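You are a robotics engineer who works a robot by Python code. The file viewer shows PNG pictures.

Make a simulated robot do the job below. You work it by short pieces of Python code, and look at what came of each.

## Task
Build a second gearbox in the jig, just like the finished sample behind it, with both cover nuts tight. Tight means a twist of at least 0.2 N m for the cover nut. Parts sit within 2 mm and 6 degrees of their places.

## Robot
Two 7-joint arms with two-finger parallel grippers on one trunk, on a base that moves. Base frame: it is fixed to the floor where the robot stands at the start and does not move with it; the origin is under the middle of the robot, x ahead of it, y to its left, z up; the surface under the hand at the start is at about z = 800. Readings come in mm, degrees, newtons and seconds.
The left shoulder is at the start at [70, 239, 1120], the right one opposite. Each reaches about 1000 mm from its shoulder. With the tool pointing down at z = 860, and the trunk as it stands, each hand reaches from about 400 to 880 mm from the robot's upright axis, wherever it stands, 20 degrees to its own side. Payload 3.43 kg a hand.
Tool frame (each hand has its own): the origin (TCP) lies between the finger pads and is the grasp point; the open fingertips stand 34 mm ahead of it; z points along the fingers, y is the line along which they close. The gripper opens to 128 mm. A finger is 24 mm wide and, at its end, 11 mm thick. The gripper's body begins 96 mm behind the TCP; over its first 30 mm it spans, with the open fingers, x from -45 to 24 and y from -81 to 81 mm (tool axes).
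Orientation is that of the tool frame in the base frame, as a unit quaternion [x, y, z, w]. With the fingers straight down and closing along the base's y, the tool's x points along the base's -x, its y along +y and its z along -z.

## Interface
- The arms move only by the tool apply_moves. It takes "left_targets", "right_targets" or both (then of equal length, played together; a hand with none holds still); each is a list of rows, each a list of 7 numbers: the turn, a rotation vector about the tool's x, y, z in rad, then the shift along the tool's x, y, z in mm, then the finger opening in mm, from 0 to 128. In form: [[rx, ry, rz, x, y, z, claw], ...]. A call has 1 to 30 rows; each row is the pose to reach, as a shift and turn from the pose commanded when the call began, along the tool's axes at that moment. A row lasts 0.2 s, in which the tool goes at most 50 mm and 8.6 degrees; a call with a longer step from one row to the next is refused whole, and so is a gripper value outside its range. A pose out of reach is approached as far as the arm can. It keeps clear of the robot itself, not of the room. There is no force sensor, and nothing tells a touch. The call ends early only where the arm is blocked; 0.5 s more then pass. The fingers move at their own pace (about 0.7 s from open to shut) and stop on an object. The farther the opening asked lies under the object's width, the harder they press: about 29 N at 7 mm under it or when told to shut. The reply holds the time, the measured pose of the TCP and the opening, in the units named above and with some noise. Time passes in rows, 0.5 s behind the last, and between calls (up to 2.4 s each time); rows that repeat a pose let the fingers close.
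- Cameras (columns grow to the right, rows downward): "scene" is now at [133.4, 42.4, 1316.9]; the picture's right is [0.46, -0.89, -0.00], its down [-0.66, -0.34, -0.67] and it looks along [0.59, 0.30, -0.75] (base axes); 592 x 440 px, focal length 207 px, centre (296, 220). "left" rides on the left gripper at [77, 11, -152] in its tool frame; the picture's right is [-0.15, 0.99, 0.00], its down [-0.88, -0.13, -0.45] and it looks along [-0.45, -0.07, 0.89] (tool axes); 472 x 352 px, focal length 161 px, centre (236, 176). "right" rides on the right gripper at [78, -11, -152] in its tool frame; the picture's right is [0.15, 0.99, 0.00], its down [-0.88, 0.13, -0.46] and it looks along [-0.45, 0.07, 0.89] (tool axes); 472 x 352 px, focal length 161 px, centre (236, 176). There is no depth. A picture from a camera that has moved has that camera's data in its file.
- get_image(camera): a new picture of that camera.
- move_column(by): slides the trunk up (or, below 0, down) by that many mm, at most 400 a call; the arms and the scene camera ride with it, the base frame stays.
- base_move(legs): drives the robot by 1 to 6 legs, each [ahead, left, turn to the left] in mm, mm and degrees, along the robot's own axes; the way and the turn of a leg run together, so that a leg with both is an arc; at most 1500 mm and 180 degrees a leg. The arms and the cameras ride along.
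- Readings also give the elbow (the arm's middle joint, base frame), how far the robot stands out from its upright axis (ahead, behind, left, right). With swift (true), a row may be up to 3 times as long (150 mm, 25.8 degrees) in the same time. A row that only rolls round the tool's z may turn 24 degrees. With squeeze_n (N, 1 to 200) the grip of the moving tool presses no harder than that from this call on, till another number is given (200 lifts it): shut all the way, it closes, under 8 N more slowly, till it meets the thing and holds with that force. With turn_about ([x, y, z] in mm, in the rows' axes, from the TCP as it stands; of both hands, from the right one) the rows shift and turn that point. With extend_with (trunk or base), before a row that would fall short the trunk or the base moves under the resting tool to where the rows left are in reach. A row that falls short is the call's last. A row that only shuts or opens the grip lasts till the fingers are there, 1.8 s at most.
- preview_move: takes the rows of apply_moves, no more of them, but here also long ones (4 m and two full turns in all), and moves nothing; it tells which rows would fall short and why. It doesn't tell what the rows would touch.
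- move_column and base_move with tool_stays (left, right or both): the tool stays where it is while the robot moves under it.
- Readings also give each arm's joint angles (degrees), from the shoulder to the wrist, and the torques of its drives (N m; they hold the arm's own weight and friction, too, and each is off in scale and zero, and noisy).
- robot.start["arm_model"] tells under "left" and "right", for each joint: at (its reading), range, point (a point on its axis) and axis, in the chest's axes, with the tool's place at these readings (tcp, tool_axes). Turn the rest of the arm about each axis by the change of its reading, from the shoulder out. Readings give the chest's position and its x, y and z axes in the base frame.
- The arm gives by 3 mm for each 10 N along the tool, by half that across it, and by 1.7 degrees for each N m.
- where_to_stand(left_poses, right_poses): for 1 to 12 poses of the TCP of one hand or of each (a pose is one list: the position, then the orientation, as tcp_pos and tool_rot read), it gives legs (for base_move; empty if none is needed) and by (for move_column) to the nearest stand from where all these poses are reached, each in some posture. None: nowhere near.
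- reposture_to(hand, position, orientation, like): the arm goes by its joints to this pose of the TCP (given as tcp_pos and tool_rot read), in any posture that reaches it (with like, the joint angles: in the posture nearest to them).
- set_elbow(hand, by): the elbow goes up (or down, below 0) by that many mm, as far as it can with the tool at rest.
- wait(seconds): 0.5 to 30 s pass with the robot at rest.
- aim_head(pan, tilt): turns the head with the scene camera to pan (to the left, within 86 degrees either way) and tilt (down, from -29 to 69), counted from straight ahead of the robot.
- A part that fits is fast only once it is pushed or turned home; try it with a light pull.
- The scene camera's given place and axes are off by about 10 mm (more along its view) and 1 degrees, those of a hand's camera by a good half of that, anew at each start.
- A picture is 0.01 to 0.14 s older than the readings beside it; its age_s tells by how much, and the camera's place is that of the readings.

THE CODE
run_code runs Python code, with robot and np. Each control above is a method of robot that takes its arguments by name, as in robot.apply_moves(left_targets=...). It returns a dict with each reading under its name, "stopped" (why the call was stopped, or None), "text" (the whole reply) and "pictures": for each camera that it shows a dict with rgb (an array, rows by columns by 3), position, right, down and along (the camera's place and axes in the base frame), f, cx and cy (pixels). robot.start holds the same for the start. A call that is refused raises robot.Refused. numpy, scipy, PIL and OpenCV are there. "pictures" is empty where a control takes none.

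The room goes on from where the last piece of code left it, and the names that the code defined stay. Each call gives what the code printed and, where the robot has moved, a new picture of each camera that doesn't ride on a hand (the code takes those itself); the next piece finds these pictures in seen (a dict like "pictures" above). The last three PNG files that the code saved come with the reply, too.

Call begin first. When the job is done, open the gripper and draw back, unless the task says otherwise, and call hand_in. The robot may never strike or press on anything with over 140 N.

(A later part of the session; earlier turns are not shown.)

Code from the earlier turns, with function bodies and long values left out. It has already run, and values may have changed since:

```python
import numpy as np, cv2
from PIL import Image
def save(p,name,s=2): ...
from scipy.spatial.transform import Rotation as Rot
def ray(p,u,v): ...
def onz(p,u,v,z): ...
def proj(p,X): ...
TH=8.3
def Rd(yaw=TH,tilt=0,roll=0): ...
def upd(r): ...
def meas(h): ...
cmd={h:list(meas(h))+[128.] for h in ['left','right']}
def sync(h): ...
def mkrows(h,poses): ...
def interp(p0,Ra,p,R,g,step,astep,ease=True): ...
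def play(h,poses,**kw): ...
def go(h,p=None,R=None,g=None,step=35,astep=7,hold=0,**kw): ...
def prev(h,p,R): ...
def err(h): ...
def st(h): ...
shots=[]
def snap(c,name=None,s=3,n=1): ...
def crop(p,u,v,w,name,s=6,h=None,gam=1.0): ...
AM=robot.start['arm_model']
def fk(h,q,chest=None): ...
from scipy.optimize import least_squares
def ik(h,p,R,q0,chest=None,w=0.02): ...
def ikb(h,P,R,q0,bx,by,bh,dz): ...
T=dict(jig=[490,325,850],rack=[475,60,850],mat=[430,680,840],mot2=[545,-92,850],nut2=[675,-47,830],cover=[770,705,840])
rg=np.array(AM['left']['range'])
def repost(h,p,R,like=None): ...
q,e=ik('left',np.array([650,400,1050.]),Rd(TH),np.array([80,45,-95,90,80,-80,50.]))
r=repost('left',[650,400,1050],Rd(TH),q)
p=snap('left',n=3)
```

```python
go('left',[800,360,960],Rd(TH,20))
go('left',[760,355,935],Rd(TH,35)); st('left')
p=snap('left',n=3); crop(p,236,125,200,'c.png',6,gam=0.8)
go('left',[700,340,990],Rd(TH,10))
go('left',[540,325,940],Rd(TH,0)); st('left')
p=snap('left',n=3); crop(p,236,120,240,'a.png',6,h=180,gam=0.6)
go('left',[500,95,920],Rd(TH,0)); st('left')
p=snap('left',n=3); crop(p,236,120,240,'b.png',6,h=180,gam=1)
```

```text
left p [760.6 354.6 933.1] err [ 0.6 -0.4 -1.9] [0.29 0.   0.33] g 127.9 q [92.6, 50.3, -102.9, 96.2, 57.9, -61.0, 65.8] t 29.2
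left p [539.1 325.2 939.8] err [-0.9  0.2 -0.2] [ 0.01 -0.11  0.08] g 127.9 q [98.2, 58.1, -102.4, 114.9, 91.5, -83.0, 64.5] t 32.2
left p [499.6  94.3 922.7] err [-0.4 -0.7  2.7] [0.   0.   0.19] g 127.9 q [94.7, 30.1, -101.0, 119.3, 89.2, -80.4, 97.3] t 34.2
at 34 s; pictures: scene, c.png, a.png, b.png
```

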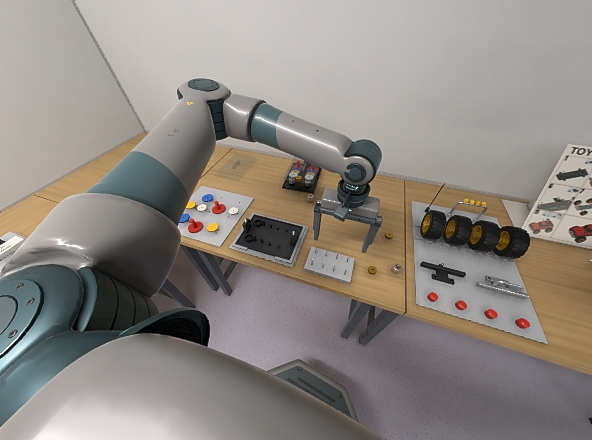

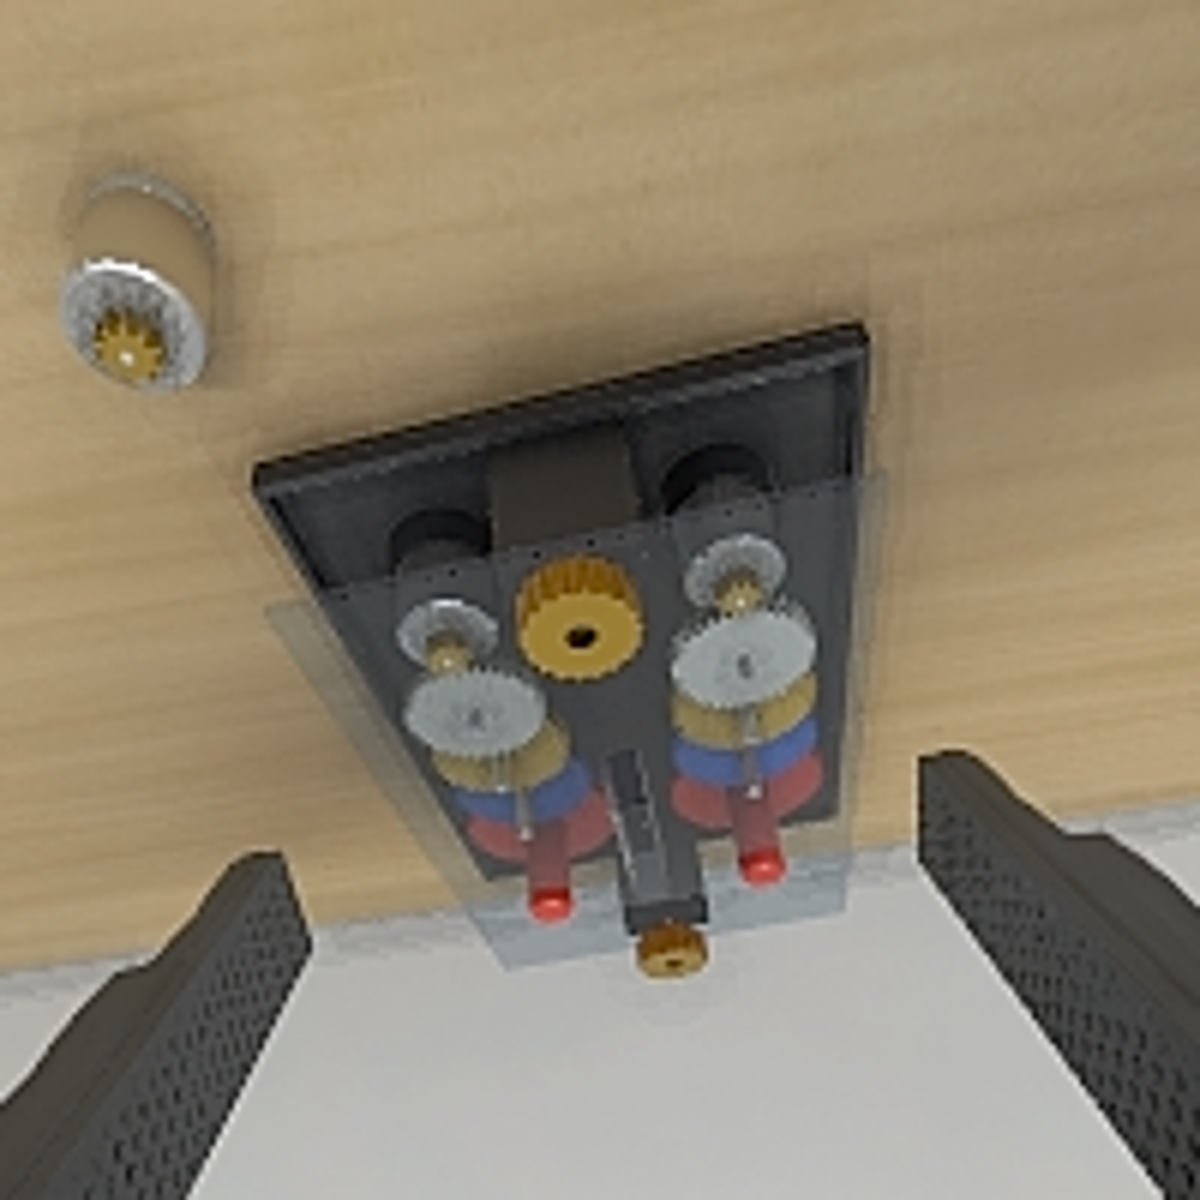

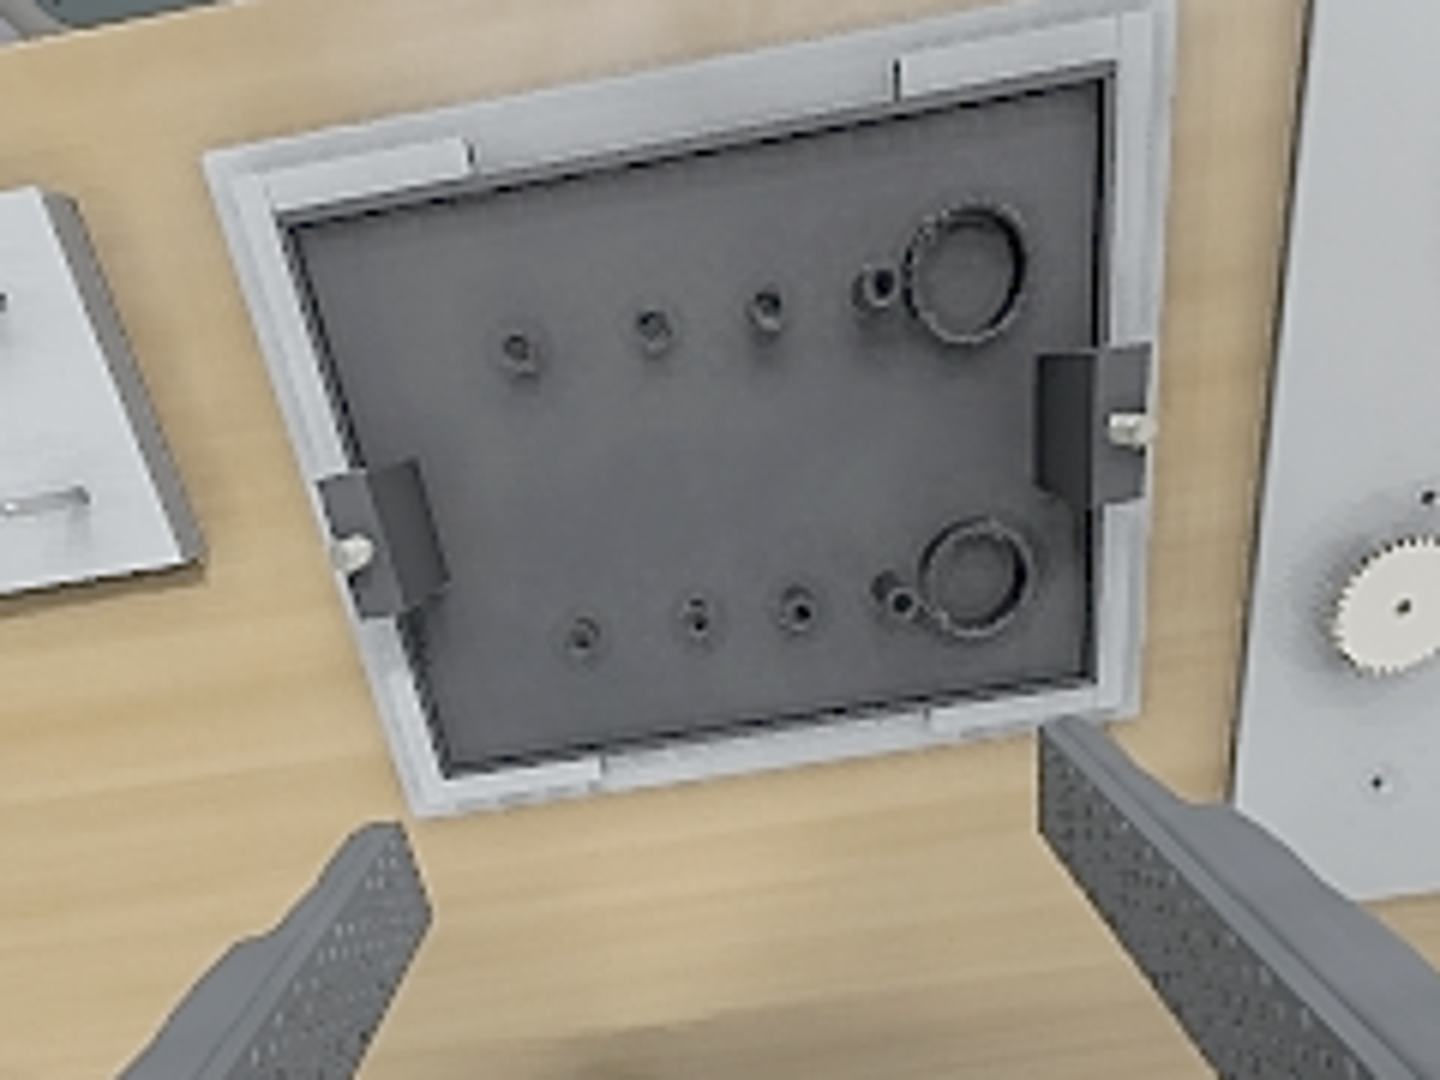

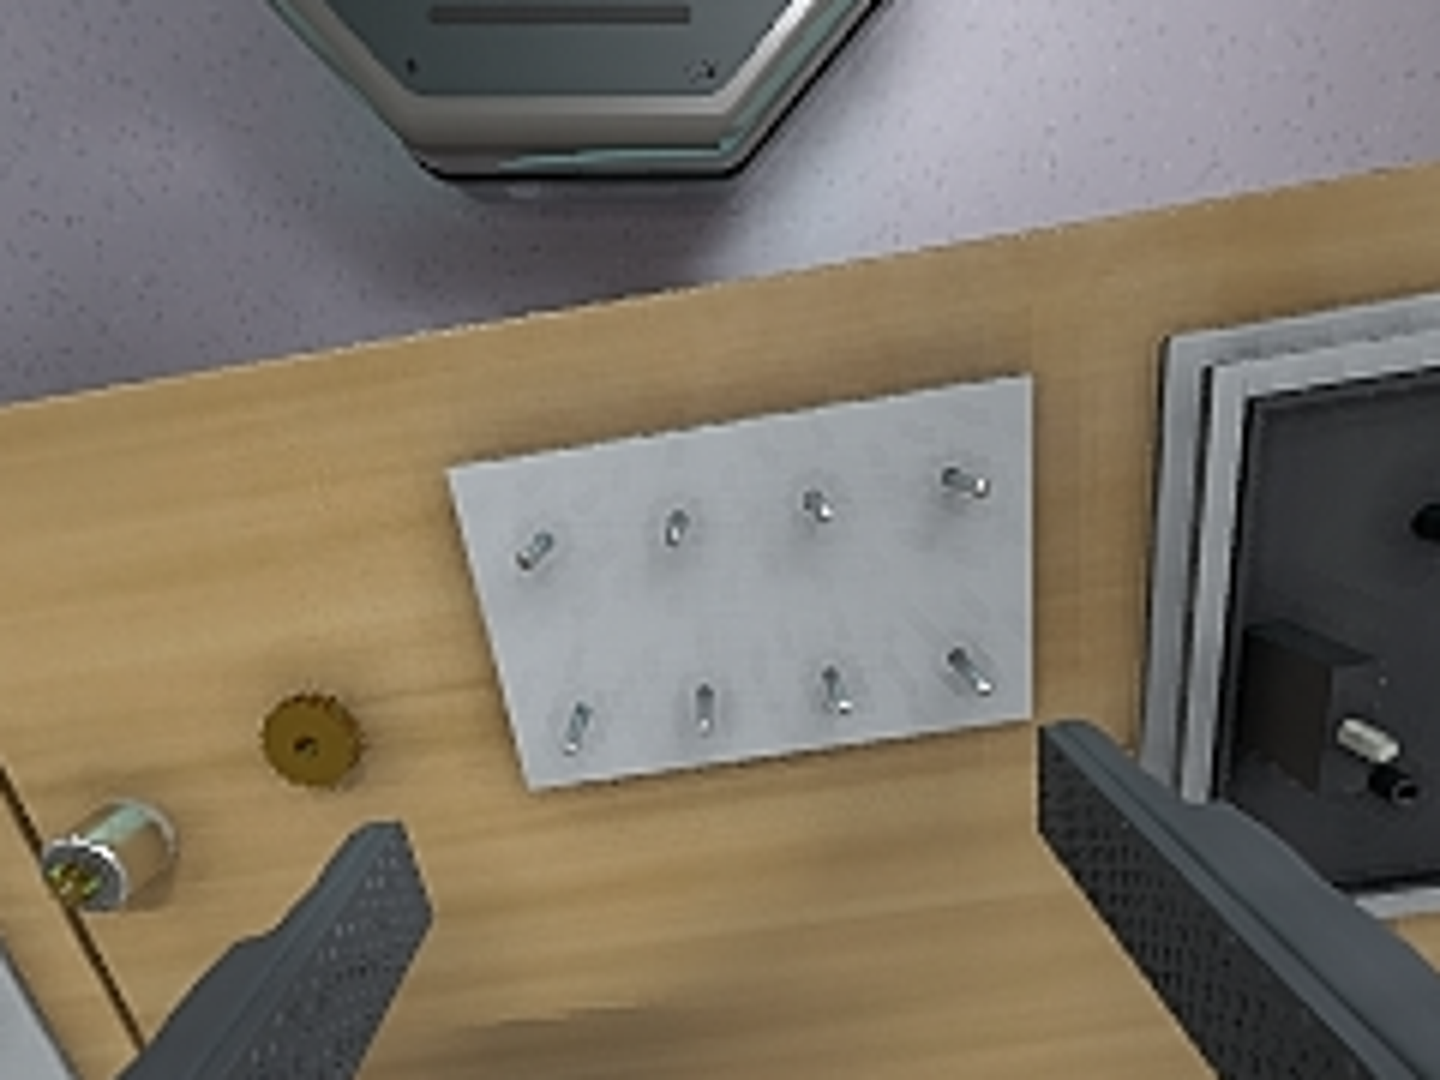

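```python
go('left',[520,200,960],Rd(TH,0))
go('left',[520,590,930],Rd(TH,0)); st('left')
p=snap('left',n=3); crop(p,236,120,300,'a.png',5,h=240,gam=1)
go('left',[440,590,900],Rd(TH,35)); st('left')
p=snap('left',n=3); crop(p,236,120,300,'b.png',5,h=240,gam=1)
```

```text
left p [519.4 594.5 928.3] err [-0.6  4.5 -1.7] [-0.11 -0.01  0.08] g 127.9 q [92.6, 78.9, -98.0, 94.8, 90.2, -84.4, 24.2] t 39.1
left p [440.2 590.1 899.4] err [ 0.2  0.1 -0.6] [ 0.17 -0.   -0.07] g 127.9 q [89.3, 105.0, -106.3, 125.7, 56.6, -47.3, 41.6] t 40.9
at 41 s; pictures: scene, a.png, b.png
```

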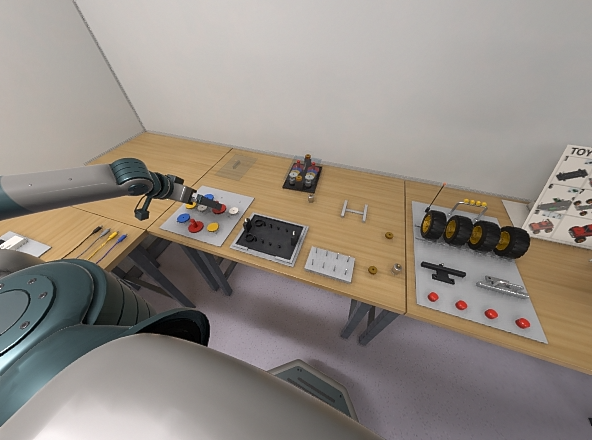

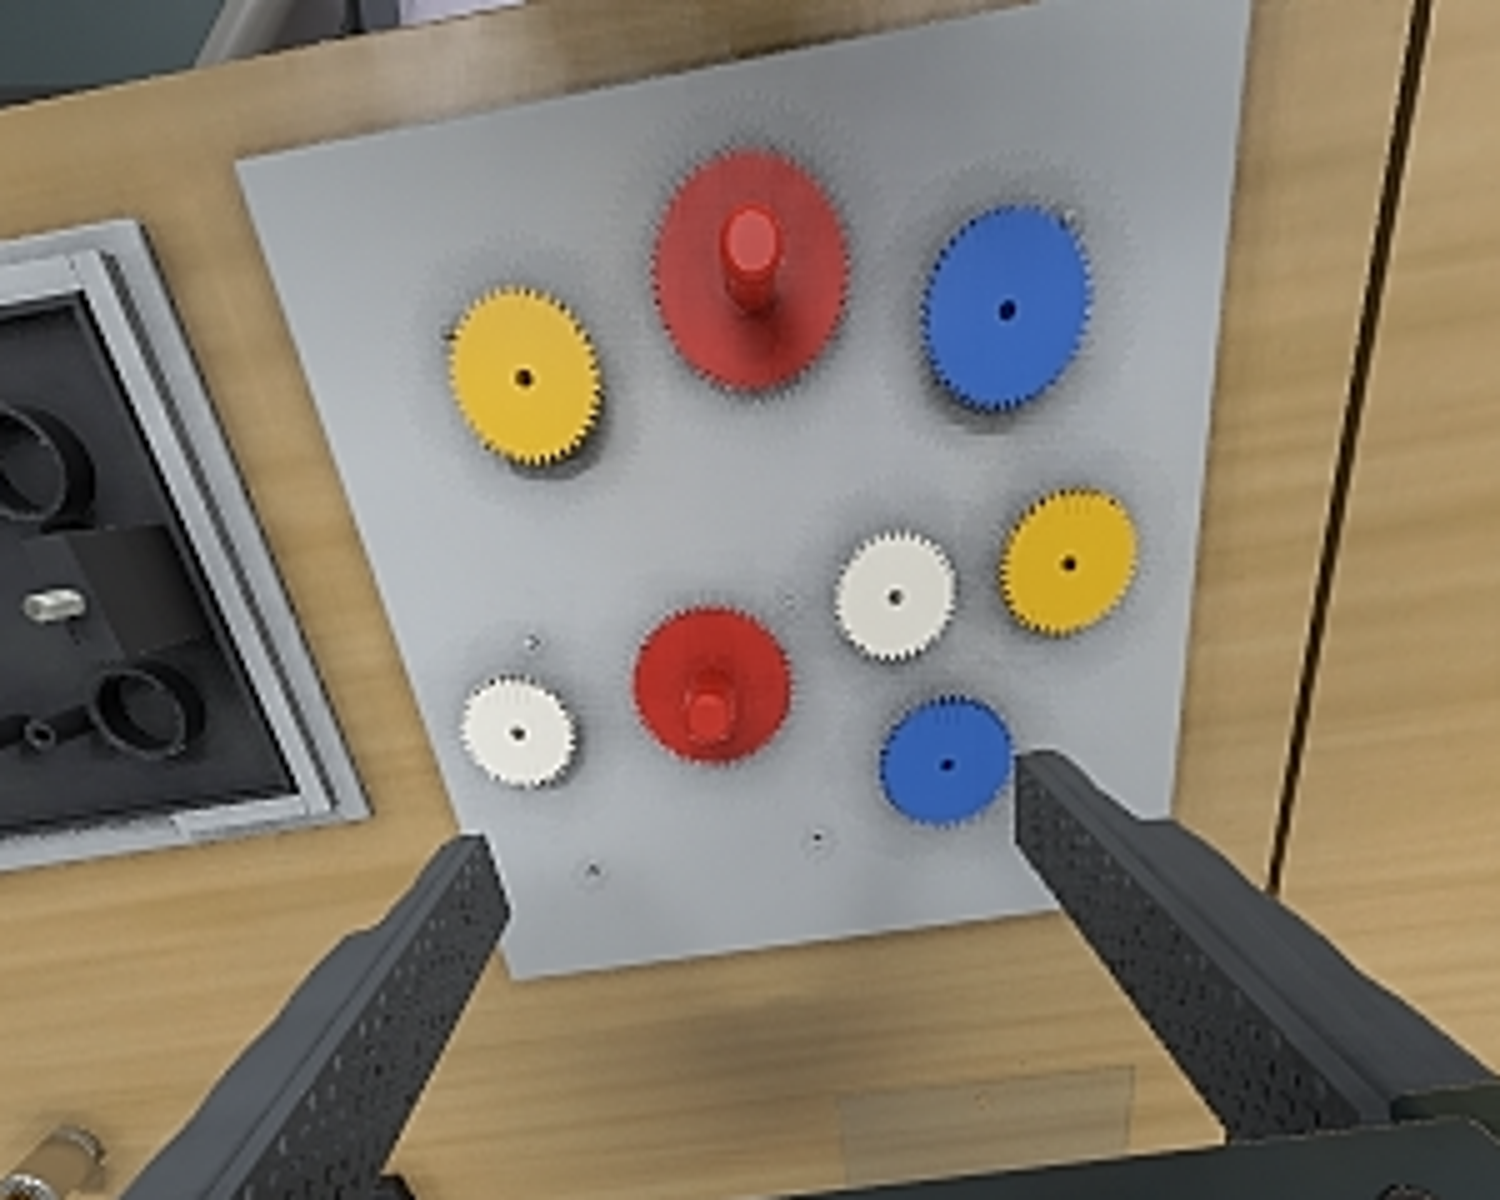

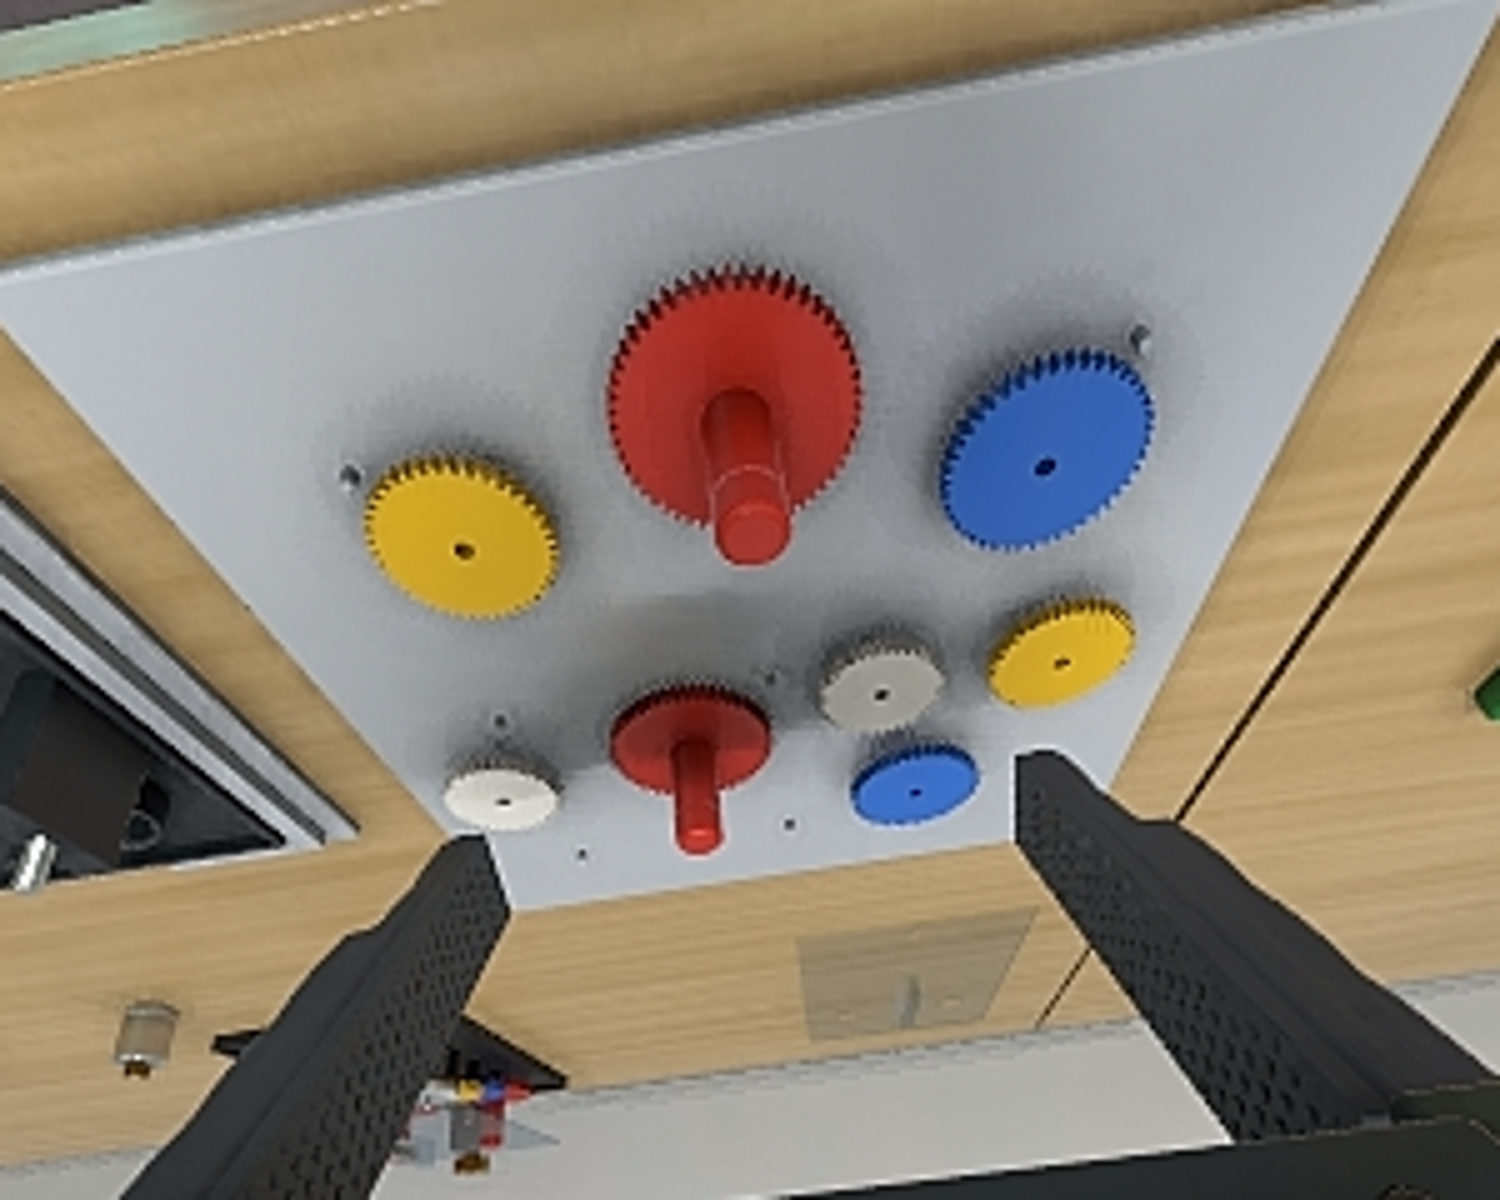

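```python
def settle(t=1.0): return upd(robot.wait(seconds=t))
def look(p,R,n=2,h='left'):
    go(h,p,R); settle(1.0); return snap(h,n=n)
go('left',[480,590,940],Rd(TH,10))
cal=[]
for P,R in [([500,590,920],Rd(TH,0)),([450,590,925],Rd(TH,25)),([540,560,960],Rd(TH,-12)),([480,540,950],Rd(TH,0,15)),([500,640,950],Rd(TH,0,-15)),
            ([490,610,920],Rd(TH+45,0)),([470,630,920],Rd(TH+90,0)),([470,590,930],Rd(TH+90,20)),([450,610,920],Rd(TH+135,0)),([480,600,1000],Rd(TH+45,0)),
            ([500,570,920],Rd(TH-45,0)),([480,560,920],Rd(TH-90,0)),([480,600,930],Rd(TH-90,20)),([450,570,920],Rd(TH-135,0)),([440,590,920],Rd(TH-175,0))]:
    p=look(P,R); cal.append(p); st('left')
def sheet(ps,name,cols=4,s=1):
    ims=[q['rgb'] if isinstance(q,dict) else np.asarray(q) for q in ps]
    h,w=ims[0].shape[:2]; rows=(len(ims)+cols-1)//cols
    M=np.zeros((rows*h,cols*w,3),np.uint8)
    for i,im in enumerate(ims): M[i//cols*h:i//cols*h+h,i%cols*w:i%cols*w+w]=im
    im=Image.fromarray(M); 
    if s!=1: im=im.resize((im.width*s,im.height*s),Image.BICUBIC)
    im.save(name)
sheet(cal,'a.png')
```

```text
left p [501.4 590.6 920.9] err [1.4 0.6 0.9] [0.11 0.12 0.08] g 127.9 q [89.5, 81.2, -94.1, 98.4, 89.2, -85.5, 25.5] t 44.4
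left p [450.2 589.8 924.2] err [ 0.2 -0.2 -0.8] [-0.12  0.21  0.14] g 127.9 q [86.5, 100.1, -94.6, 121.3, 72.6, -61.5, 34.2] t 46.9
left p [540.5 558.4 960.1] err [ 0.5 -1.6  0.1] [ 0.2  -0.02  0.21] g 127.9 q [90.0, 69.1, -88.6, 85.5, 94.8, -102.2, 25.5] t 49.7
left p [478.8 538.9 949.9] err [-1.2 -1.1 -0.1] [-0.14  0.03  0.15] g 127.9 q [89.0, 77.5, -90.2, 113.5, 78.6, -99.3, 43.5] t 51.9
left p [498.5 638.5 950.9] err [-1.5 -1.5  0.9] [0.01 0.2  0.23] g 127.9 q [85.4, 83.3, -85.9, 82.5, 104.4, -87.5, 7.1] t 54.5
left p [488.8 609.9 919. ] err [-1.2 -0.1 -1. ] [-0.05  0.1  -0.22] g 127.9 q [82.6, 83.1, -86.4, 97.4, 88.6, -86.3, 67.4] t 57.4
left p [470.6 630.  919.2] err [ 0.6  0.  -0.8] [-0.16 -0.01 -0.02] g 127.9 q [80.2, 86.1, -84.2, 97.6, 88.8, -85.9, 109.7] t 60.4
left p [470.6 590.3 930. ] err [0.6 0.3 0. ] [0.08 0.02 0.02] g 127.9 q [80.8, 80.0, -85.7, 111.1, 71.3, -98.7, 128.8] t 62.7
left p [450.4 610.2 920. ] err [0.4 0.2 0. ] [-0.07  0.14  0.12] g 127.9 q [76.7, 88.1, -81.7, 103.3, 88.5, -85.3, 158.6] t 65.8
left p [ 480.   600.7 1000.3] err [0.  0.7 0.3] [ 0.05 -0.1   0.09] g 127.9 q [80.1, 83.8, -72.0, 100.4, 90.3, -97.9, 69.7] t 70.0
left p [499.8 571.1 919.7] err [-0.2  1.1 -0.3] [0.14 0.07 0.12] g 127.9 q [74.4, 80.4, -78.0, 101.1, 86.7, -87.1, -16.1] t 74.2
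left p [480.2 559.5 920.8] err [ 0.2 -0.5  0.8] [0.06 0.25 0.14] g 127.9 q [72.7, 82.4, -76.5, 105.7, 86.7, -87.2, -58.4] t 77.1
left p [481.5 600.9 929.4] err [ 1.5  0.9 -0.6] [0.15 0.08 0.01] g 127.9 q [69.7, 86.1, -74.9, 89.3, 108.4, -81.3, -81.0] t 79.2
left p [452.  570.8 920.6] err [2.  0.8 0.6] [ 0.05  0.15 -0.22] g 127.9 q [68.6, 86.7, -73.7, 108.7, 87.2, -85.7, -104.9] t 82.3
left p [440.8 589.8 919.7] err [ 0.8 -0.2 -0.3] [0.09 0.24 0.14] g 127.9 q [66.7, 88.8, -72.5, 107.9, 87.6, -84.8, -147.4] t 85.0
at 85 s; pictures: scene, a.png
```

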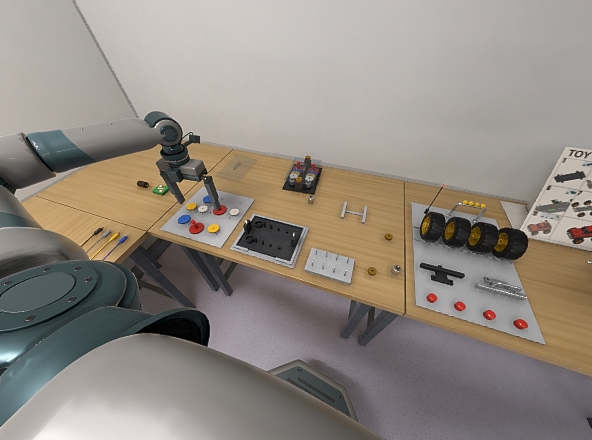

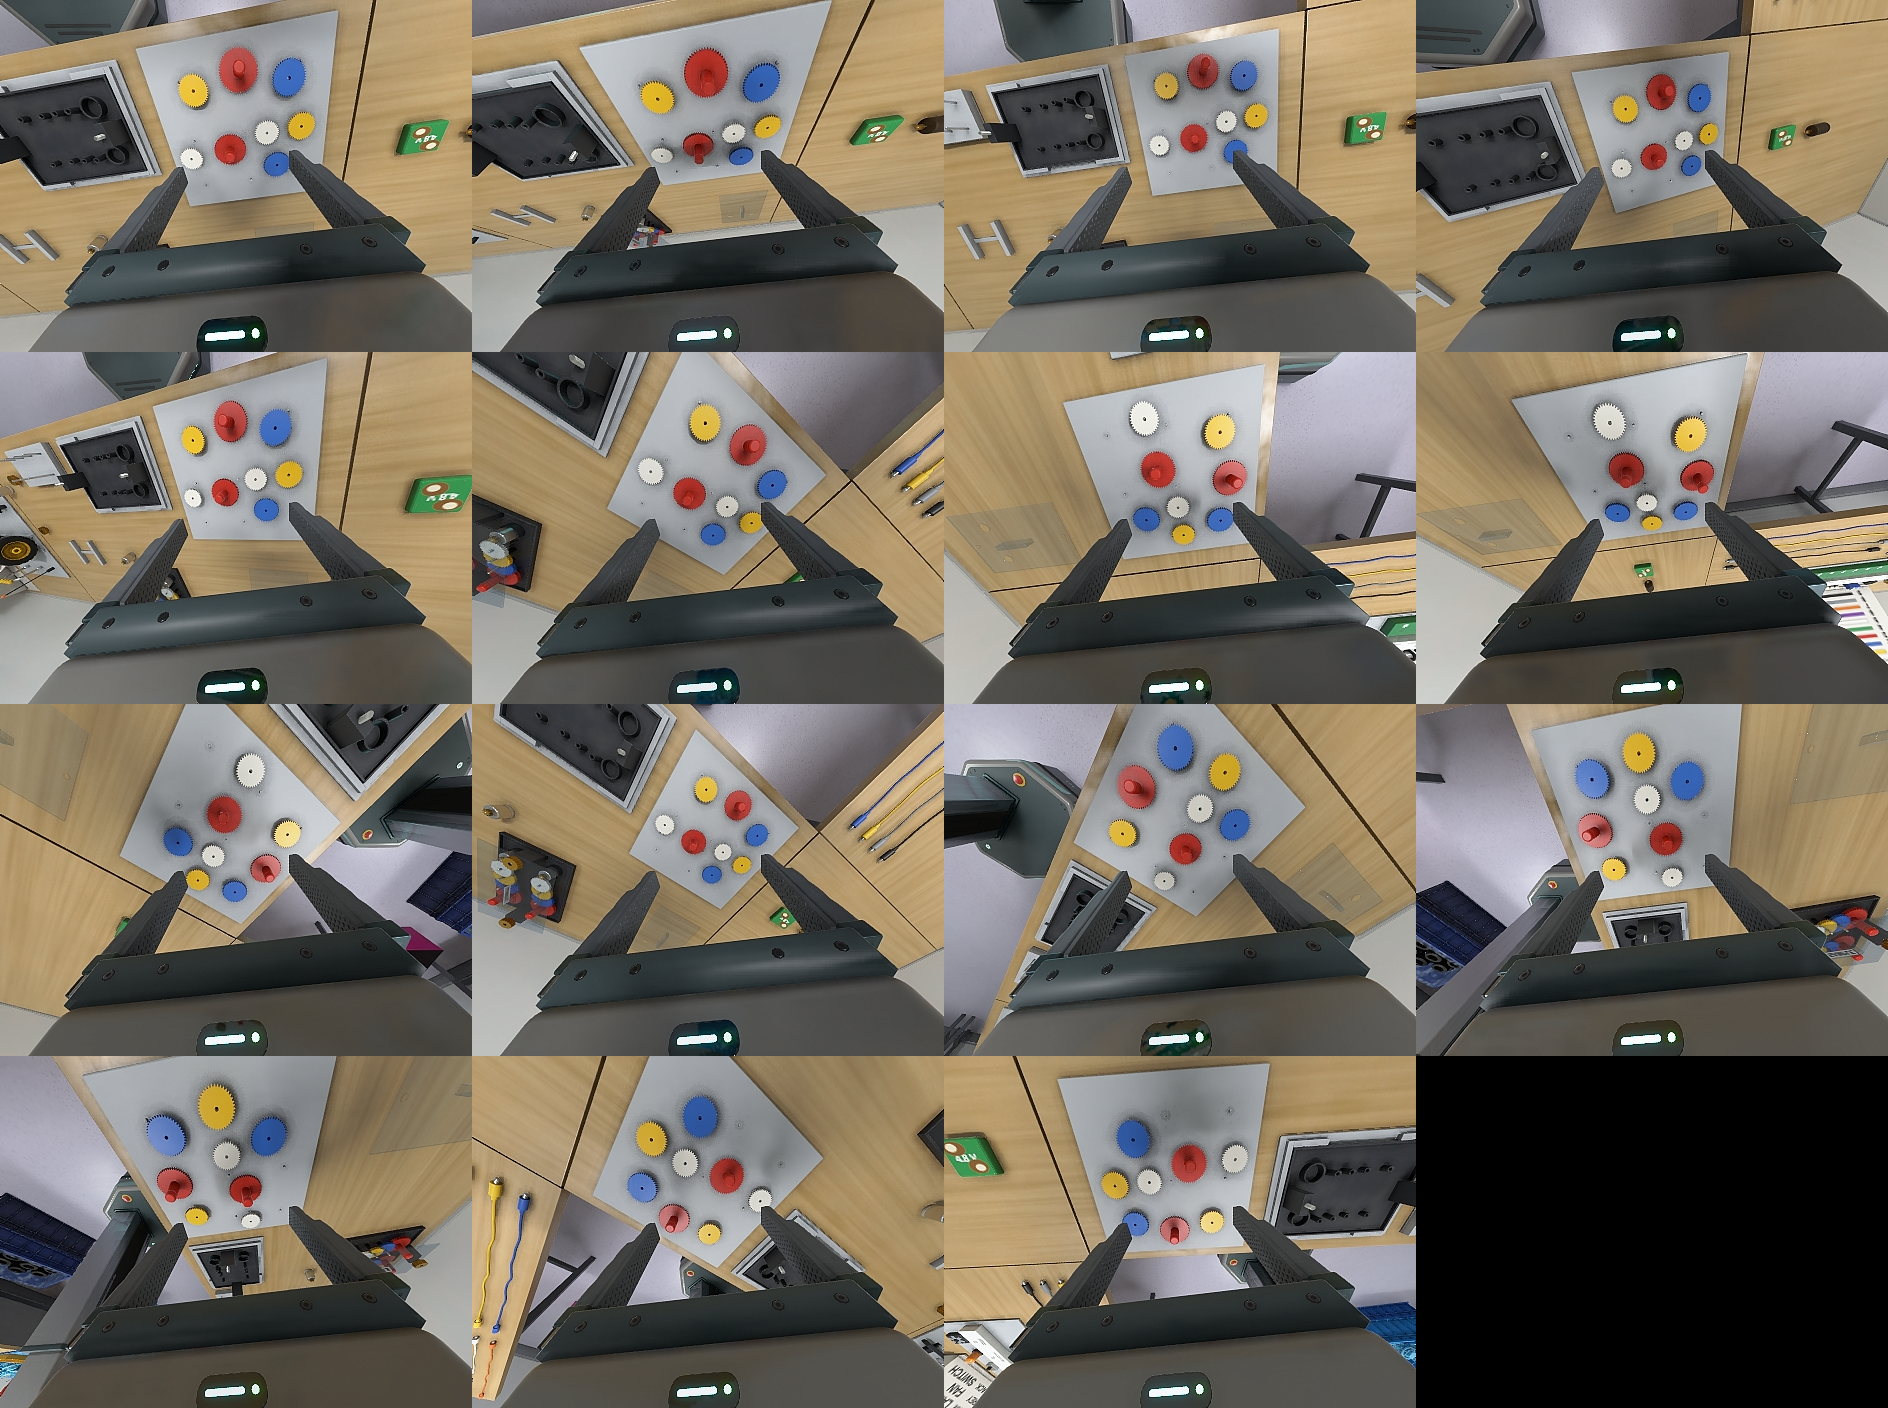

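```python
go('left',[480,590,960],Rd(TH-90,0)); go('left',[480,590,960],Rd(TH,0))
def camR(p): 
    M=np.stack([p['right'],p['down'],p['along']],1); U,_,V=np.linalg.svd(M); return U@V
Ms=[p['R'].T@camR(p) for p in cal]; ts=np.array([p['R'].T@(p['position']-p['tcp']) for p in cal])
Mn=Rot.from_matrix(np.array(Ms)).mean().as_matrix(); tn=ts.mean(0); print(Mn,tn,ts.std(0))
p5=shots[5]; print(p5['tcp'])
G0={n:onz(p5,86+u/5,v/5,818) for n,(u,v) in dict(Y1=(524,377),B1=(1007,310),Y2=(1069,564),W1=(895,597),W2=(518,734),B2=(947,765)).items()}
print(G0)
def darkspot(p,uv,rad=5,rr=3.2):
    im=p['rgb'].astype(float).max(2)
    u0,v0=int(round(uv[0])),int(round(uv[1]))
    if u0<12 or v0<12 or u0>459 or v0>300: return None
    g=cv2.GaussianBlur(im,(0,0),1.0); b=cv2.medianBlur(p['rgb'].max(2),9).astype(float)
    d=(b-g)[v0-rad:v0+rad+1,u0-rad:u0+rad+1]*(b[v0-rad:v0+rad+1,u0-rad:u0+rad+1]>130)
    j,i=np.unravel_index(d.argmax(),d.shape)
    if d.max()<25: return None
    c=np.array([u0-rad+i,v0-rad+j],float)
    yy,xx=np.mgrid[0:im.shape[0],0:im.shape[1]]
    for it in range(3):
        r2=np.hypot(xx-c[0],yy-c[1]); bg=np.median(im[(r2>rr)&(r2<rr+2)])
        w=np.clip(bg-im-0.08*bg,0,None)*(r2<=rr)
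        if w.sum()==0: return None
        c=np.array([(w*xx).sum(),(w*yy).sum()])/w.sum()
    return c+0.5
obs=[]
for k,p in enumerate(cal):
    for n,X in G0.items():
        uv=proj(p,X); c=darkspot(p,uv-0.5)
        if c is not None: obs.append((k,n,c))
print(len(obs))
names=list(G0)
def projc(p,X,c):
    Rc=camR(p)@Rot.from_rotvec(np.radians(c[3:6])).as_matrix(); pos=p['position']+camR(p)@c[:3]
    d=(np.asarray(X,float)-pos)@Rc; x=d[...,:2]/d[...,2:3]
    r2=(x**2).sum(-1,keepdims=True)
    return np.array([p['cx'],p['cy']])+(p['f']+c[6])*x*(1+c[7]*r2)
def res(x,free):
    c=x[:8]*free; X=x[8:].reshape(-1,3)
    return np.concatenate([projc(cal[k],X[names.index(n)],c)-uv for k,n,uv in obs])
for free in [np.array([1]*6+[0,0]),np.ones(8)]:
    s=least_squares(res,np.r_[np.zeros(8),np.array([G0[n] for n in names]).ravel()],args=(free,),loss='soft_l1',f_scale=0.3)
    rr=s.fun.reshape(-1,2); print(np.round(s.x[:8],4).tolist(),'med',np.median(np.abs(rr)),'rms',rr.std()); print(s.x[8:].reshape(-1,3))
for k in range(len(cal)): print(k,[ (n,rr[i].round(1).tolist()) for i,(kk,n,_) in enumerate(obs) if kk==k])
```

```text
[[-0.15 -0.88 -0.45]
 [ 0.99 -0.13 -0.07]
 [ 0.   -0.46  0.89]] [  77.16   10.94 -152.4 ] [1.13 0.79 0.87]
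[519.4 594.5 928.3]
{'Y1': array([417.43, 529.42, 818.  ]), 'B1': array([402.33, 661.4 , 818.  ]), 'Y2': array([466.22, 689.5 , 818.  ]), 'W1': array([475.75, 637.24, 818.  ]), 'W2': array([519.46, 514.16, 818.  ]), 'B2': array([530.39, 659.4 , 818.  ])}
89
[-1.888, -7.3416, 5.3979, -0.3378, 0.6907, -0.275, -24.0725, -13.1596] med 0.2234073206654017 rms 0.8982169202947533
[[416.68 531.94 818.46]
 [400.39 660.3  818.12]
 [462.31 688.45 818.13]
 [472.29 637.37 818.19]
 [515.22 518.14 818.3 ]
 [525.4  659.43 818.4 ]]
[-2.4844, -6.5048, 0.7568, -0.1057, 0.8284, -0.3587, 2.8301, 0.0179] med 0.2033268156067578 rms 0.8963062594649309
[[416.82 531.83 818.16]
 [400.39 660.   817.84]
 [462.14 688.27 817.77]
 [472.16 637.45 817.61]
 [515.35 518.31 817.88]
 [525.22 659.54 817.93]]
0 [('Y1', [-0.0, -0.1]), ('B1', [-0.0, -0.1]), ('Y2', [0.2, -0.2]), ('W1', [0.1, -0.2]), ('W2', [0.4, 0.1]), ('B2', [0.2, -0.0])]
1 [('Y1', [0.4, -0.3]), ('B1', [-0.1, -0.3]), ('Y2', [0.2, -0.5]), ('W1', [0.1, -0.6]), ('W2', [0.4, -0.7]), ('B2', [0.3, -0.3])]
2 [('Y1', [-0.0, 0.1]), ('B1', [0.1, 0.1]), ('Y2', [-0.1, 0.2]), ('W1', [0.0, 0.1]), ('W2', [0.1, 0.3]), ('B2', [0.1, -2.0])]
3 [('Y1', [0.3, 0.4]), ('B1', [0.1, 0.0]), ('Y2', [0.0, -0.0]), ('W1', [0.0, -0.0]), ('W2', [0.2, -0.2]), ('B2', [-0.0, -0.1])]
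4 [('Y1', [0.3, -0.5]), ('B1', [0.6, -0.3]), ('Y2', [0.6, -0.0]), ('W1', [0.7, -0.1]), ('W2', [0.4, -0.1]), ('B2', [0.5, -0.1])]
5 [('Y1', [-0.5, -0.2]), ('B1', [-0.3, -0.0]), ('Y2', [-0.4, 0.0]), ('W1', [-0.2, -0.0]), ('W2', [-0.2, 0.0]), ('B2', [-0.3, -0.1])]
6 [('Y1', [0.3, -0.1]), ('B1', [0.1, -0.2]), ('Y2', [0.2, -0.3]), ('W1', [0.3, -0.2]), ('W2', [0.2, -0.1]), ('B2', [0.4, -0.2])]
7 [('Y1', [0.0, -0.0]), ('B1', [0.0, 0.3]), ('Y2', [0.1, 0.1]), ('W1', [-0.1, 0.2]), ('W2', [-0.3, -0.0]), ('B2', [-0.3, 0.0])]
8 [('Y1', [-0.0, -0.0]), ('B1', [-0.2, -0.1]), ('Y2', [-0.1, -0.2]), ('W1', [-0.0, -0.2]), ('W2', [0.1, -0.3]), ('B2', [-0.0, -0.2])]
9 [('Y1', [-0.2, 0.2]), ('B1', [-0.1, 0.1]), ('Y2', [-0.1, 0.1]), ('W1', [-0.2, 0.3]), ('W2', [-0.1, 0.2]), ('B2', [-0.1, 0.2])]
10 [('Y1', [0.1, 0.3]), ('B1', [0.1, 0.0]), ('Y2', [0.0, 0.1]), ('W1', [0.1, 0.1]), ('W2', [0.3, 0.2]), ('B2', [-0.0, 0.1])]
11 [('Y1', [-0.4, 0.1]), ('B1', [-0.3, 0.1]), ('Y2', [-0.4, 0.0]), ('W1', [-0.4, 0.3]), ('W2', [-0.3, 0.1]), ('B2', [-0.3, 0.3])]
12 [('Y1', [0.7, 0.4]), ('B1', [1.3, 1.0]), ('Y2', [0.8, 1.7]), ('W1', [0.8, 0.8]), ('W2', [-7.6, 7.4]), ('B2', [0.7, 1.1])]
13 [('Y1', [-0.2, 0.4]), ('B1', [-0.3, 0.3]), ('Y2', [-0.5, 0.3]), ('W1', [-0.5, 0.6]), ('W2', [-0.3, 0.4]), ('B2', [-0.3, 0.1])]
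14 [('Y1', [-0.4, -1.0]), ('B1', [-0.5, -0.9]), ('Y2', [-0.6, -1.1]), ('W1', [-0.6, -0.9]), ('B2', [-0.8, -1.3])]
at 91 s; pictures: scene
```

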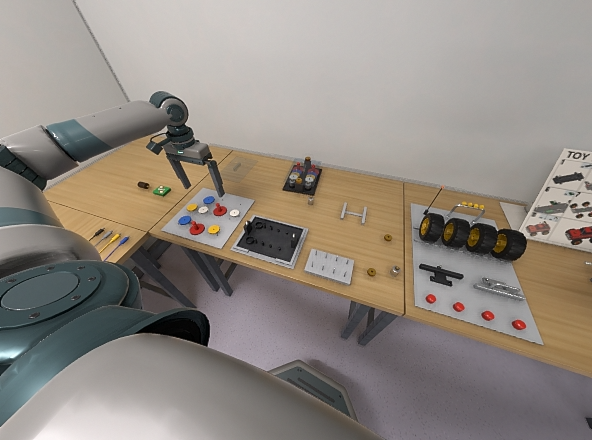

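```python
print(ts)
print([np.degrees(Rot.from_matrix(Mn.T@M).as_rotvec()).round(2).tolist() for M in Ms])
obs=[o for i,o in enumerate(obs) if np.abs(rr[i]).max()<1.9]
cmdP=[([500,590,920],Rd(TH,0)),([450,590,925],Rd(TH,25)),([540,560,960],Rd(TH,-12)),([480,540,950],Rd(TH,0,15)),([500,640,950],Rd(TH,0,-15)),
            ([490,610,920],Rd(TH+45,0)),([470,630,920],Rd(TH+90,0)),([470,590,930],Rd(TH+90,20)),([450,610,920],Rd(TH+135,0)),([480,600,1000],Rd(TH+45,0)),
            ([500,570,920],Rd(TH-45,0)),([480,560,920],Rd(TH-90,0)),([480,600,930],Rd(TH-90,20)),([450,570,920],Rd(TH-135,0)),([440,590,920],Rd(TH-175,0))]
def withpose(p,P,R):
    q=dict(p); Rc=R@Mn; q['position']=np.array(P)+R@tn; q['right'],q['down'],q['along']=Rc.T; return q
cal0=cal
for nm,cl in [('cam',cal0),('tcp',[withpose(p,p['tcp'],p['R']) for p in cal0]),('cmd',[withpose(p,*c) for p,c in zip(cal0,cmdP)])]:
    cal=cl
    for free in [np.array([1]*6+[0,0]),np.array([1]*7+[0]),np.ones(8)]:
        s=least_squares(res,np.r_[np.zeros(8),np.array([G0[n] for n in names]).ravel()],args=(free,))
        print(nm,np.round(s.x[:8]*free,3).tolist(),'rms %.3f'%s.fun.std(), s.x[8:11])
cal=cal0
for p,(P,R) in zip(cal,cmdP):
    Rt=camR(p)@Mn.T
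    print((p['position']-Rt@tn-P),p['tcp']-P,np.degrees(Rot.from_matrix(Rt@R.T).as_rotvec()),np.degrees(Rot.from_matrix(p['R']@R.T).as_rotvec()))
```

```text
[[  77.98   10.15 -151.93]
 [  76.61   10.7  -153.67]
 [  77.16   11.69 -152.79]
 [  75.64   11.26 -153.17]
 [  76.36   10.94 -151.6 ]
 [  76.76   10.71 -153.15]
 [  78.31   11.36 -153.68]
 [  77.66   11.14 -151.91]
 [  77.43   11.52 -152.47]
 [  79.24   11.3  -150.95]
 [  76.92   10.02 -152.19]
 [  77.13   11.38 -152.22]
 [  78.76    8.75 -152.18]
 [  76.8    11.09 -150.8 ]
 [  74.68   12.16 -153.31]]
[[0.06, -0.04, 0.1], [-0.05, -0.03, 0.04], [0.12, 0.04, -0.02], [0.06, -0.06, 0.08], [0.03, -0.12, 0.02], [-0.04, 0.03, -0.05], [-0.05, 0.05, 0.1], [0.23, 0.05, 0.1], [-0.1, 0.09, -0.0], [-0.06, -0.13, -0.01], [-0.03, 0.02, -0.04], [0.04, 0.03, -0.16], [-0.12, -0.04, -0.02], [-0.13, 0.02, -0.13], [0.03, 0.1, -0.01]]
cam [-2.181, -7.42, 7.058, -0.23, 0.763, -0.292, 0.0, -0.0] rms 0.382 [416.89 532.2  818.3 ]
cam [-2.157, -7.428, 7.145, -0.236, 0.756, -0.284, -0.107, 0.0] rms 0.382 [416.87 532.2  818.31]
cam [-2.421, -6.809, 3.776, -0.067, 0.821, -0.342, 1.752, 0.016] rms 0.377 [416.95 532.13 818.07]
tcp [-2.161, -1.058, -6.812, 0.148, 0.58, 0.388, -0.0, 0.0] rms 0.386 [413.65 530.49 819.48]
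tcp [-2.212, -1.04, -7.005, 0.16, 0.595, 0.372, 0.223, -0.0] rms 0.386 [413.7  530.49 819.46]
tcp [-2.133, -1.261, -5.892, 0.106, 0.575, 0.391, -0.354, -0.005] rms 0.385 [413.68 530.52 819.54]
cmd [0.364, -4.811, -1.659, -0.154, -0.038, 0.593, -0.0, -0.0] rms 0.303 [414.02 531.95 818.26]
cmd [0.237, -4.763, -2.179, -0.122, 0.002, 0.552, 0.608, -0.0] rms 0.302 [414.15 531.96 818.22]
cmd [0.334, -5.068, -0.555, -0.199, -0.027, 0.577, -0.246, -0.007] rms 0.301 [414.12 532.   818.33]
[ 0.55 -0.43  0.36] [1.4 0.6 0.9] [ 0.11  0.18 -0.03] [0.11 0.12 0.08]
[ 0.3  -0.54  0.69] [ 0.2 -0.2 -0.8] [-0.11  0.16  0.08] [-0.12  0.21  0.14]
[ 0.11 -0.74  0.38] [ 0.5 -1.6  0.1] [0.24 0.11 0.24] [ 0.2  -0.02  0.21]
[ 0.12 -0.93  0.6 ] [-1.2 -1.1 -0.1] [-0.16  0.12  0.07] [-0.14  0.03  0.15]
[-0.75 -1.95  0.18] [-1.5 -1.5  0.9] [-0.08  0.21  0.15] [0.01 0.2  0.23]
[-0.76  0.21 -0.2 ] [-1.2 -0.1 -1. ] [-0.02  0.08 -0.16] [-0.05  0.1  -0.22]
[ 0.21 -1.08  0.54] [ 0.6  0.  -0.8] [-0.12  0.08 -0.09] [-0.16 -0.01 -0.02]
[ 0.27 -0.49 -1.12] [0.6 0.3 0. ] [-0.15  0.13 -0.  ] [0.08 0.02 0.02]
[-0.12 -0.43  0.21] [0.4 0.2 0. ] [-0.06  0.28  0.16] [-0.07  0.14  0.12]
[-1.14 -0.93 -1.08] [0.  0.7 0.3] [ 0.   -0.23  0.04] [ 0.05 -0.1   0.09]
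[-0.45  0.19 -0.47] [-0.2  1.1 -0.3] [0.12 0.05 0.17] [0.14 0.07 0.12]
[ 0.73 -0.36  0.56] [ 0.2 -0.5  0.8] [0.1  0.29 0.29] [0.06 0.25 0.14]
[-0.99  1.75 -1.09] [ 1.5  0.9 -0.6] [ 0.03  0.12 -0.01] [0.15 0.08 0.01]
[ 1.68  0.15 -0.82] [2.  0.8 0.6] [-0.01  0.28 -0.1 ] [ 0.05  0.15 -0.22]
[-1.23 -2.24  0.57] [ 0.8 -0.2 -0.3] [0.01 0.2  0.19] [0.09 0.24 0.14]
at 91 s; pictures: none, as the robot has not moved
```

```python
def blend(p,P,R,w,wr):
    Rt=camR(p)@Mn.T; Pc=p['position']-Rt@tn
    Pb=np.array(P)+w*(0.5*(Pc+p['tcp'])-P)
    rv=0.5*(Rot.from_matrix(Rt@R.T).as_rotvec()+Rot.from_matrix(p['R']@R.T).as_rotvec())
    return Pb,Rot.from_rotvec(wr*rv).as_matrix()@R
for w in [0,0.25,0.5,0.75,1]:
  for wr in [0,0.5,1]:
    cal=[withpose(p,*blend(p,*c,w,wr)) for p,c in zip(cal0,cmdP)]
    free=np.array([1]*6+[0,0])
    s=least_squares(res,np.r_[np.zeros(8),np.array([G0[n] for n in names]).ravel()],args=(free,))
    print(w,wr,np.round(s.x[:6],2).tolist(),'rms %.3f'%s.fun.std(), s.x[8:11])
cal=cal0
```

```text
0 0 [0.36, -4.81, -1.66, -0.15, -0.04, 0.59] rms 0.303 [414.02 531.95 818.26]
0 0.5 [0.0, -5.02, -0.53, -0.13, 0.05, 0.58] rms 0.282 [414.21 532.12 818.25]
0 1 [-0.35, -5.2, 0.53, -0.1, 0.14, 0.57] rms 0.281 [414.39 532.27 818.25]
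0.25 0 [-0.15, -4.77, -1.24, -0.15, 0.11, 0.47] rms 0.221 [414.35 531.83 818.39]
0.25 0.5 [-0.51, -4.98, -0.11, -0.12, 0.19, 0.46] rms 0.194 [414.54 532.   818.37]
0.25 1 [-0.87, -5.17, 0.96, -0.1, 0.28, 0.45] rms 0.193 [414.72 532.16 818.36]
0.5 0 [-0.64, -4.63, -1.06, -0.13, 0.24, 0.34] rms 0.181 [414.64 531.66 818.53]
0.5 0.5 [-1.0, -4.86, 0.08, -0.11, 0.33, 0.34] rms 0.148 [414.82 531.83 818.51]
0.5 1 [-1.36, -5.05, 1.15, -0.09, 0.42, 0.32] rms 0.149 [415.   531.99 818.5 ]
0.75 0 [-1.1, -4.41, -1.11, -0.12, 0.38, 0.21] rms 0.207 [414.87 531.43 818.69]
0.75 0.5 [-1.46, -4.64, 0.03, -0.09, 0.47, 0.21] rms 0.181 [415.05 531.61 818.67]
0.75 1 [-1.82, -4.84, 1.09, -0.07, 0.56, 0.2] rms 0.184 [415.23 531.77 818.65]
1 0 [-1.53, -4.08, -1.41, -0.09, 0.51, 0.08] rms 0.281 [415.05 531.16 818.88]
1 0.5 [-1.9, -4.32, -0.27, -0.07, 0.6, 0.08] rms 0.265 [415.24 531.34 818.85]
1 1 [-2.26, -4.53, 0.8, -0.05, 0.69, 0.07] rms 0.269 [415.41 531.5  818.83]
at 91 s; pictures: none, as the robot has not moved
```

```python
cal=[withpose(p,*blend(p,*c,0.5,0.7)) for p,c in zip(cal0,cmdP)]
s=least_squares(res,np.r_[np.zeros(8),np.array([G0[n] for n in names]).ravel()],args=(np.array([1]*6+[0,0]),))
CC=s.x[:6].copy(); GP=dict(zip(names,s.x[8:].reshape(-1,3))); print(CC,s.fun.std(),GP)
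def mount(CC): return tn+Mn@CC[:3], Mn@Rot.from_rotvec(np.radians(CC[3:6])).as_matrix()
def setcam(p,P,R):
    t,M=mount(CC); p['P'],p['Rt']=np.array(P,float),R; p['position']=p['P']+R@t; p['right'],p['down'],p['along']=(R@M).T; return p
def fixshot(p,P=None,R=None,w=0.5,wr=0.7):
    if 'raw' not in p: p['raw']={k:p[k] for k in ['position','right','down','along','tcp','R']}
    if P is None: P,R,w,wr=p['tcp'],p['R'],1,1
    p['cmd']=(np.array(P,float),R)
    return setcam(p,*blend(p['raw'],P,R,w,wr))
for p,c in zip(cal0,cmdP): fixshot(p,*c)
for p in shots[:7]: fixshot(p)
_snap=snap
def snapL(name=None,s=3,n=2):
    p=_snap('left',name,s,n); return fixshot(p,cmd['left'][0].copy(),cmd['left'][1].copy())
def look(p,R,n=2,t=1.0,**kw):
    go('left',p,R,**kw); settle(t); return snapL(n=n)
def tri(obs):
    A=np.zeros((3,3)); b=np.zeros(3)
    for p,u,v in obs:
        d=ray(p,u,v); M=np.eye(3)-np.outer(d,d); A+=M; b+=M@p['position']
    X=np.linalg.solve(A,b); return X,[np.round(proj(p,X)-[u,v],1).tolist() for p,u,v in obs]
def cp(p,u0,v0,w,h,s,x,y): return (p,u0-w//2+x/s,v0-h//2+y/s)
print('studR',tri([cp(shots[3],236,120,240,180,6,346,553),cp(shots[4],236,120,240,180,6,1385,748)]))
print('studL',tri([cp(shots[3],236,120,240,180,6,1143,431),cp(shots[5],236,120,300,240,5,35,607)]))
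print('redtop',tri([cp(shots[6],236,120,300,240,5,753,534),cp(shots[5],236,120,300,240,5,752,235)]))
print('sample nut',tri([cp(shots[1],236,125,200,200,6,653,780),cp(shots[2],236,125,200,200,6,672,962),(shots[0],746/3,563/3)]))
print('sample red',tri([cp(shots[1],236,125,200,200,6,762,612),cp(shots[2],236,125,200,200,6,762,868)]))
print('sample pinW',tri([cp(shots[1],236,125,200,200,6,714,200),cp(shots[2],236,125,200,200,6,745,672)]))
print('sample pinB',tri([cp(shots[1],236,125,200,200,6,741,467),cp(shots[2],236,125,200,200,6,755,792)]))
print('sample mot',tri([cp(shots[1],236,125,200,200,6,698,51),cp(shots[2],236,125,200,200,6,740,602)]))
```

```text
[-1.15 -4.94  0.51 -0.1   0.37  0.33] 0.14398624772504198 {'Y1': array([414.89, 531.9 , 818.5 ]), 'B1': array([399.93, 662.91, 818.31]), 'Y2': array([463.51, 690.85, 818.24]), 'W1': array([473.01, 638.61, 818.48]), 'W2': array([515.09, 516.6 , 818.83]), 'B2': array([527.36, 660.42, 818.62])}
studR (array([490.55, 243.14, 867.31]), [[-0.0, 0.2], [0.1, -0.2]])
studL (array([466.89, 415.01, 867.22]), [[-0.0, 0.2], [-0.1, -0.2]])
redtop (array([389.69, 594.54, 847.92]), [[-0.0, 0.0], [0.0, -0.0]])
sample nut (array([930.53, 394.07, 863.5 ]), [[-0.5, 0.3], [0.2, 0.0], [0.2, -0.3]])
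sample red (array([883.19, 421.64, 853.05]), [[-0.6, 0.1], [0.5, -0.0]])
sample pinW (array([795.89, 402.51, 844.6 ]), [[-0.6, 0.1], [0.4, -0.0]])
sample pinB (array([848.36, 413.83, 846.1 ]), [[-0.3, 0.1], [0.2, -0.0]])
sample mot (array([773.53, 397.83, 842.71]), [[-0.6, 0.1], [0.4, -0.1]])
at 91 s; pictures: none, as the robot has not moved
```

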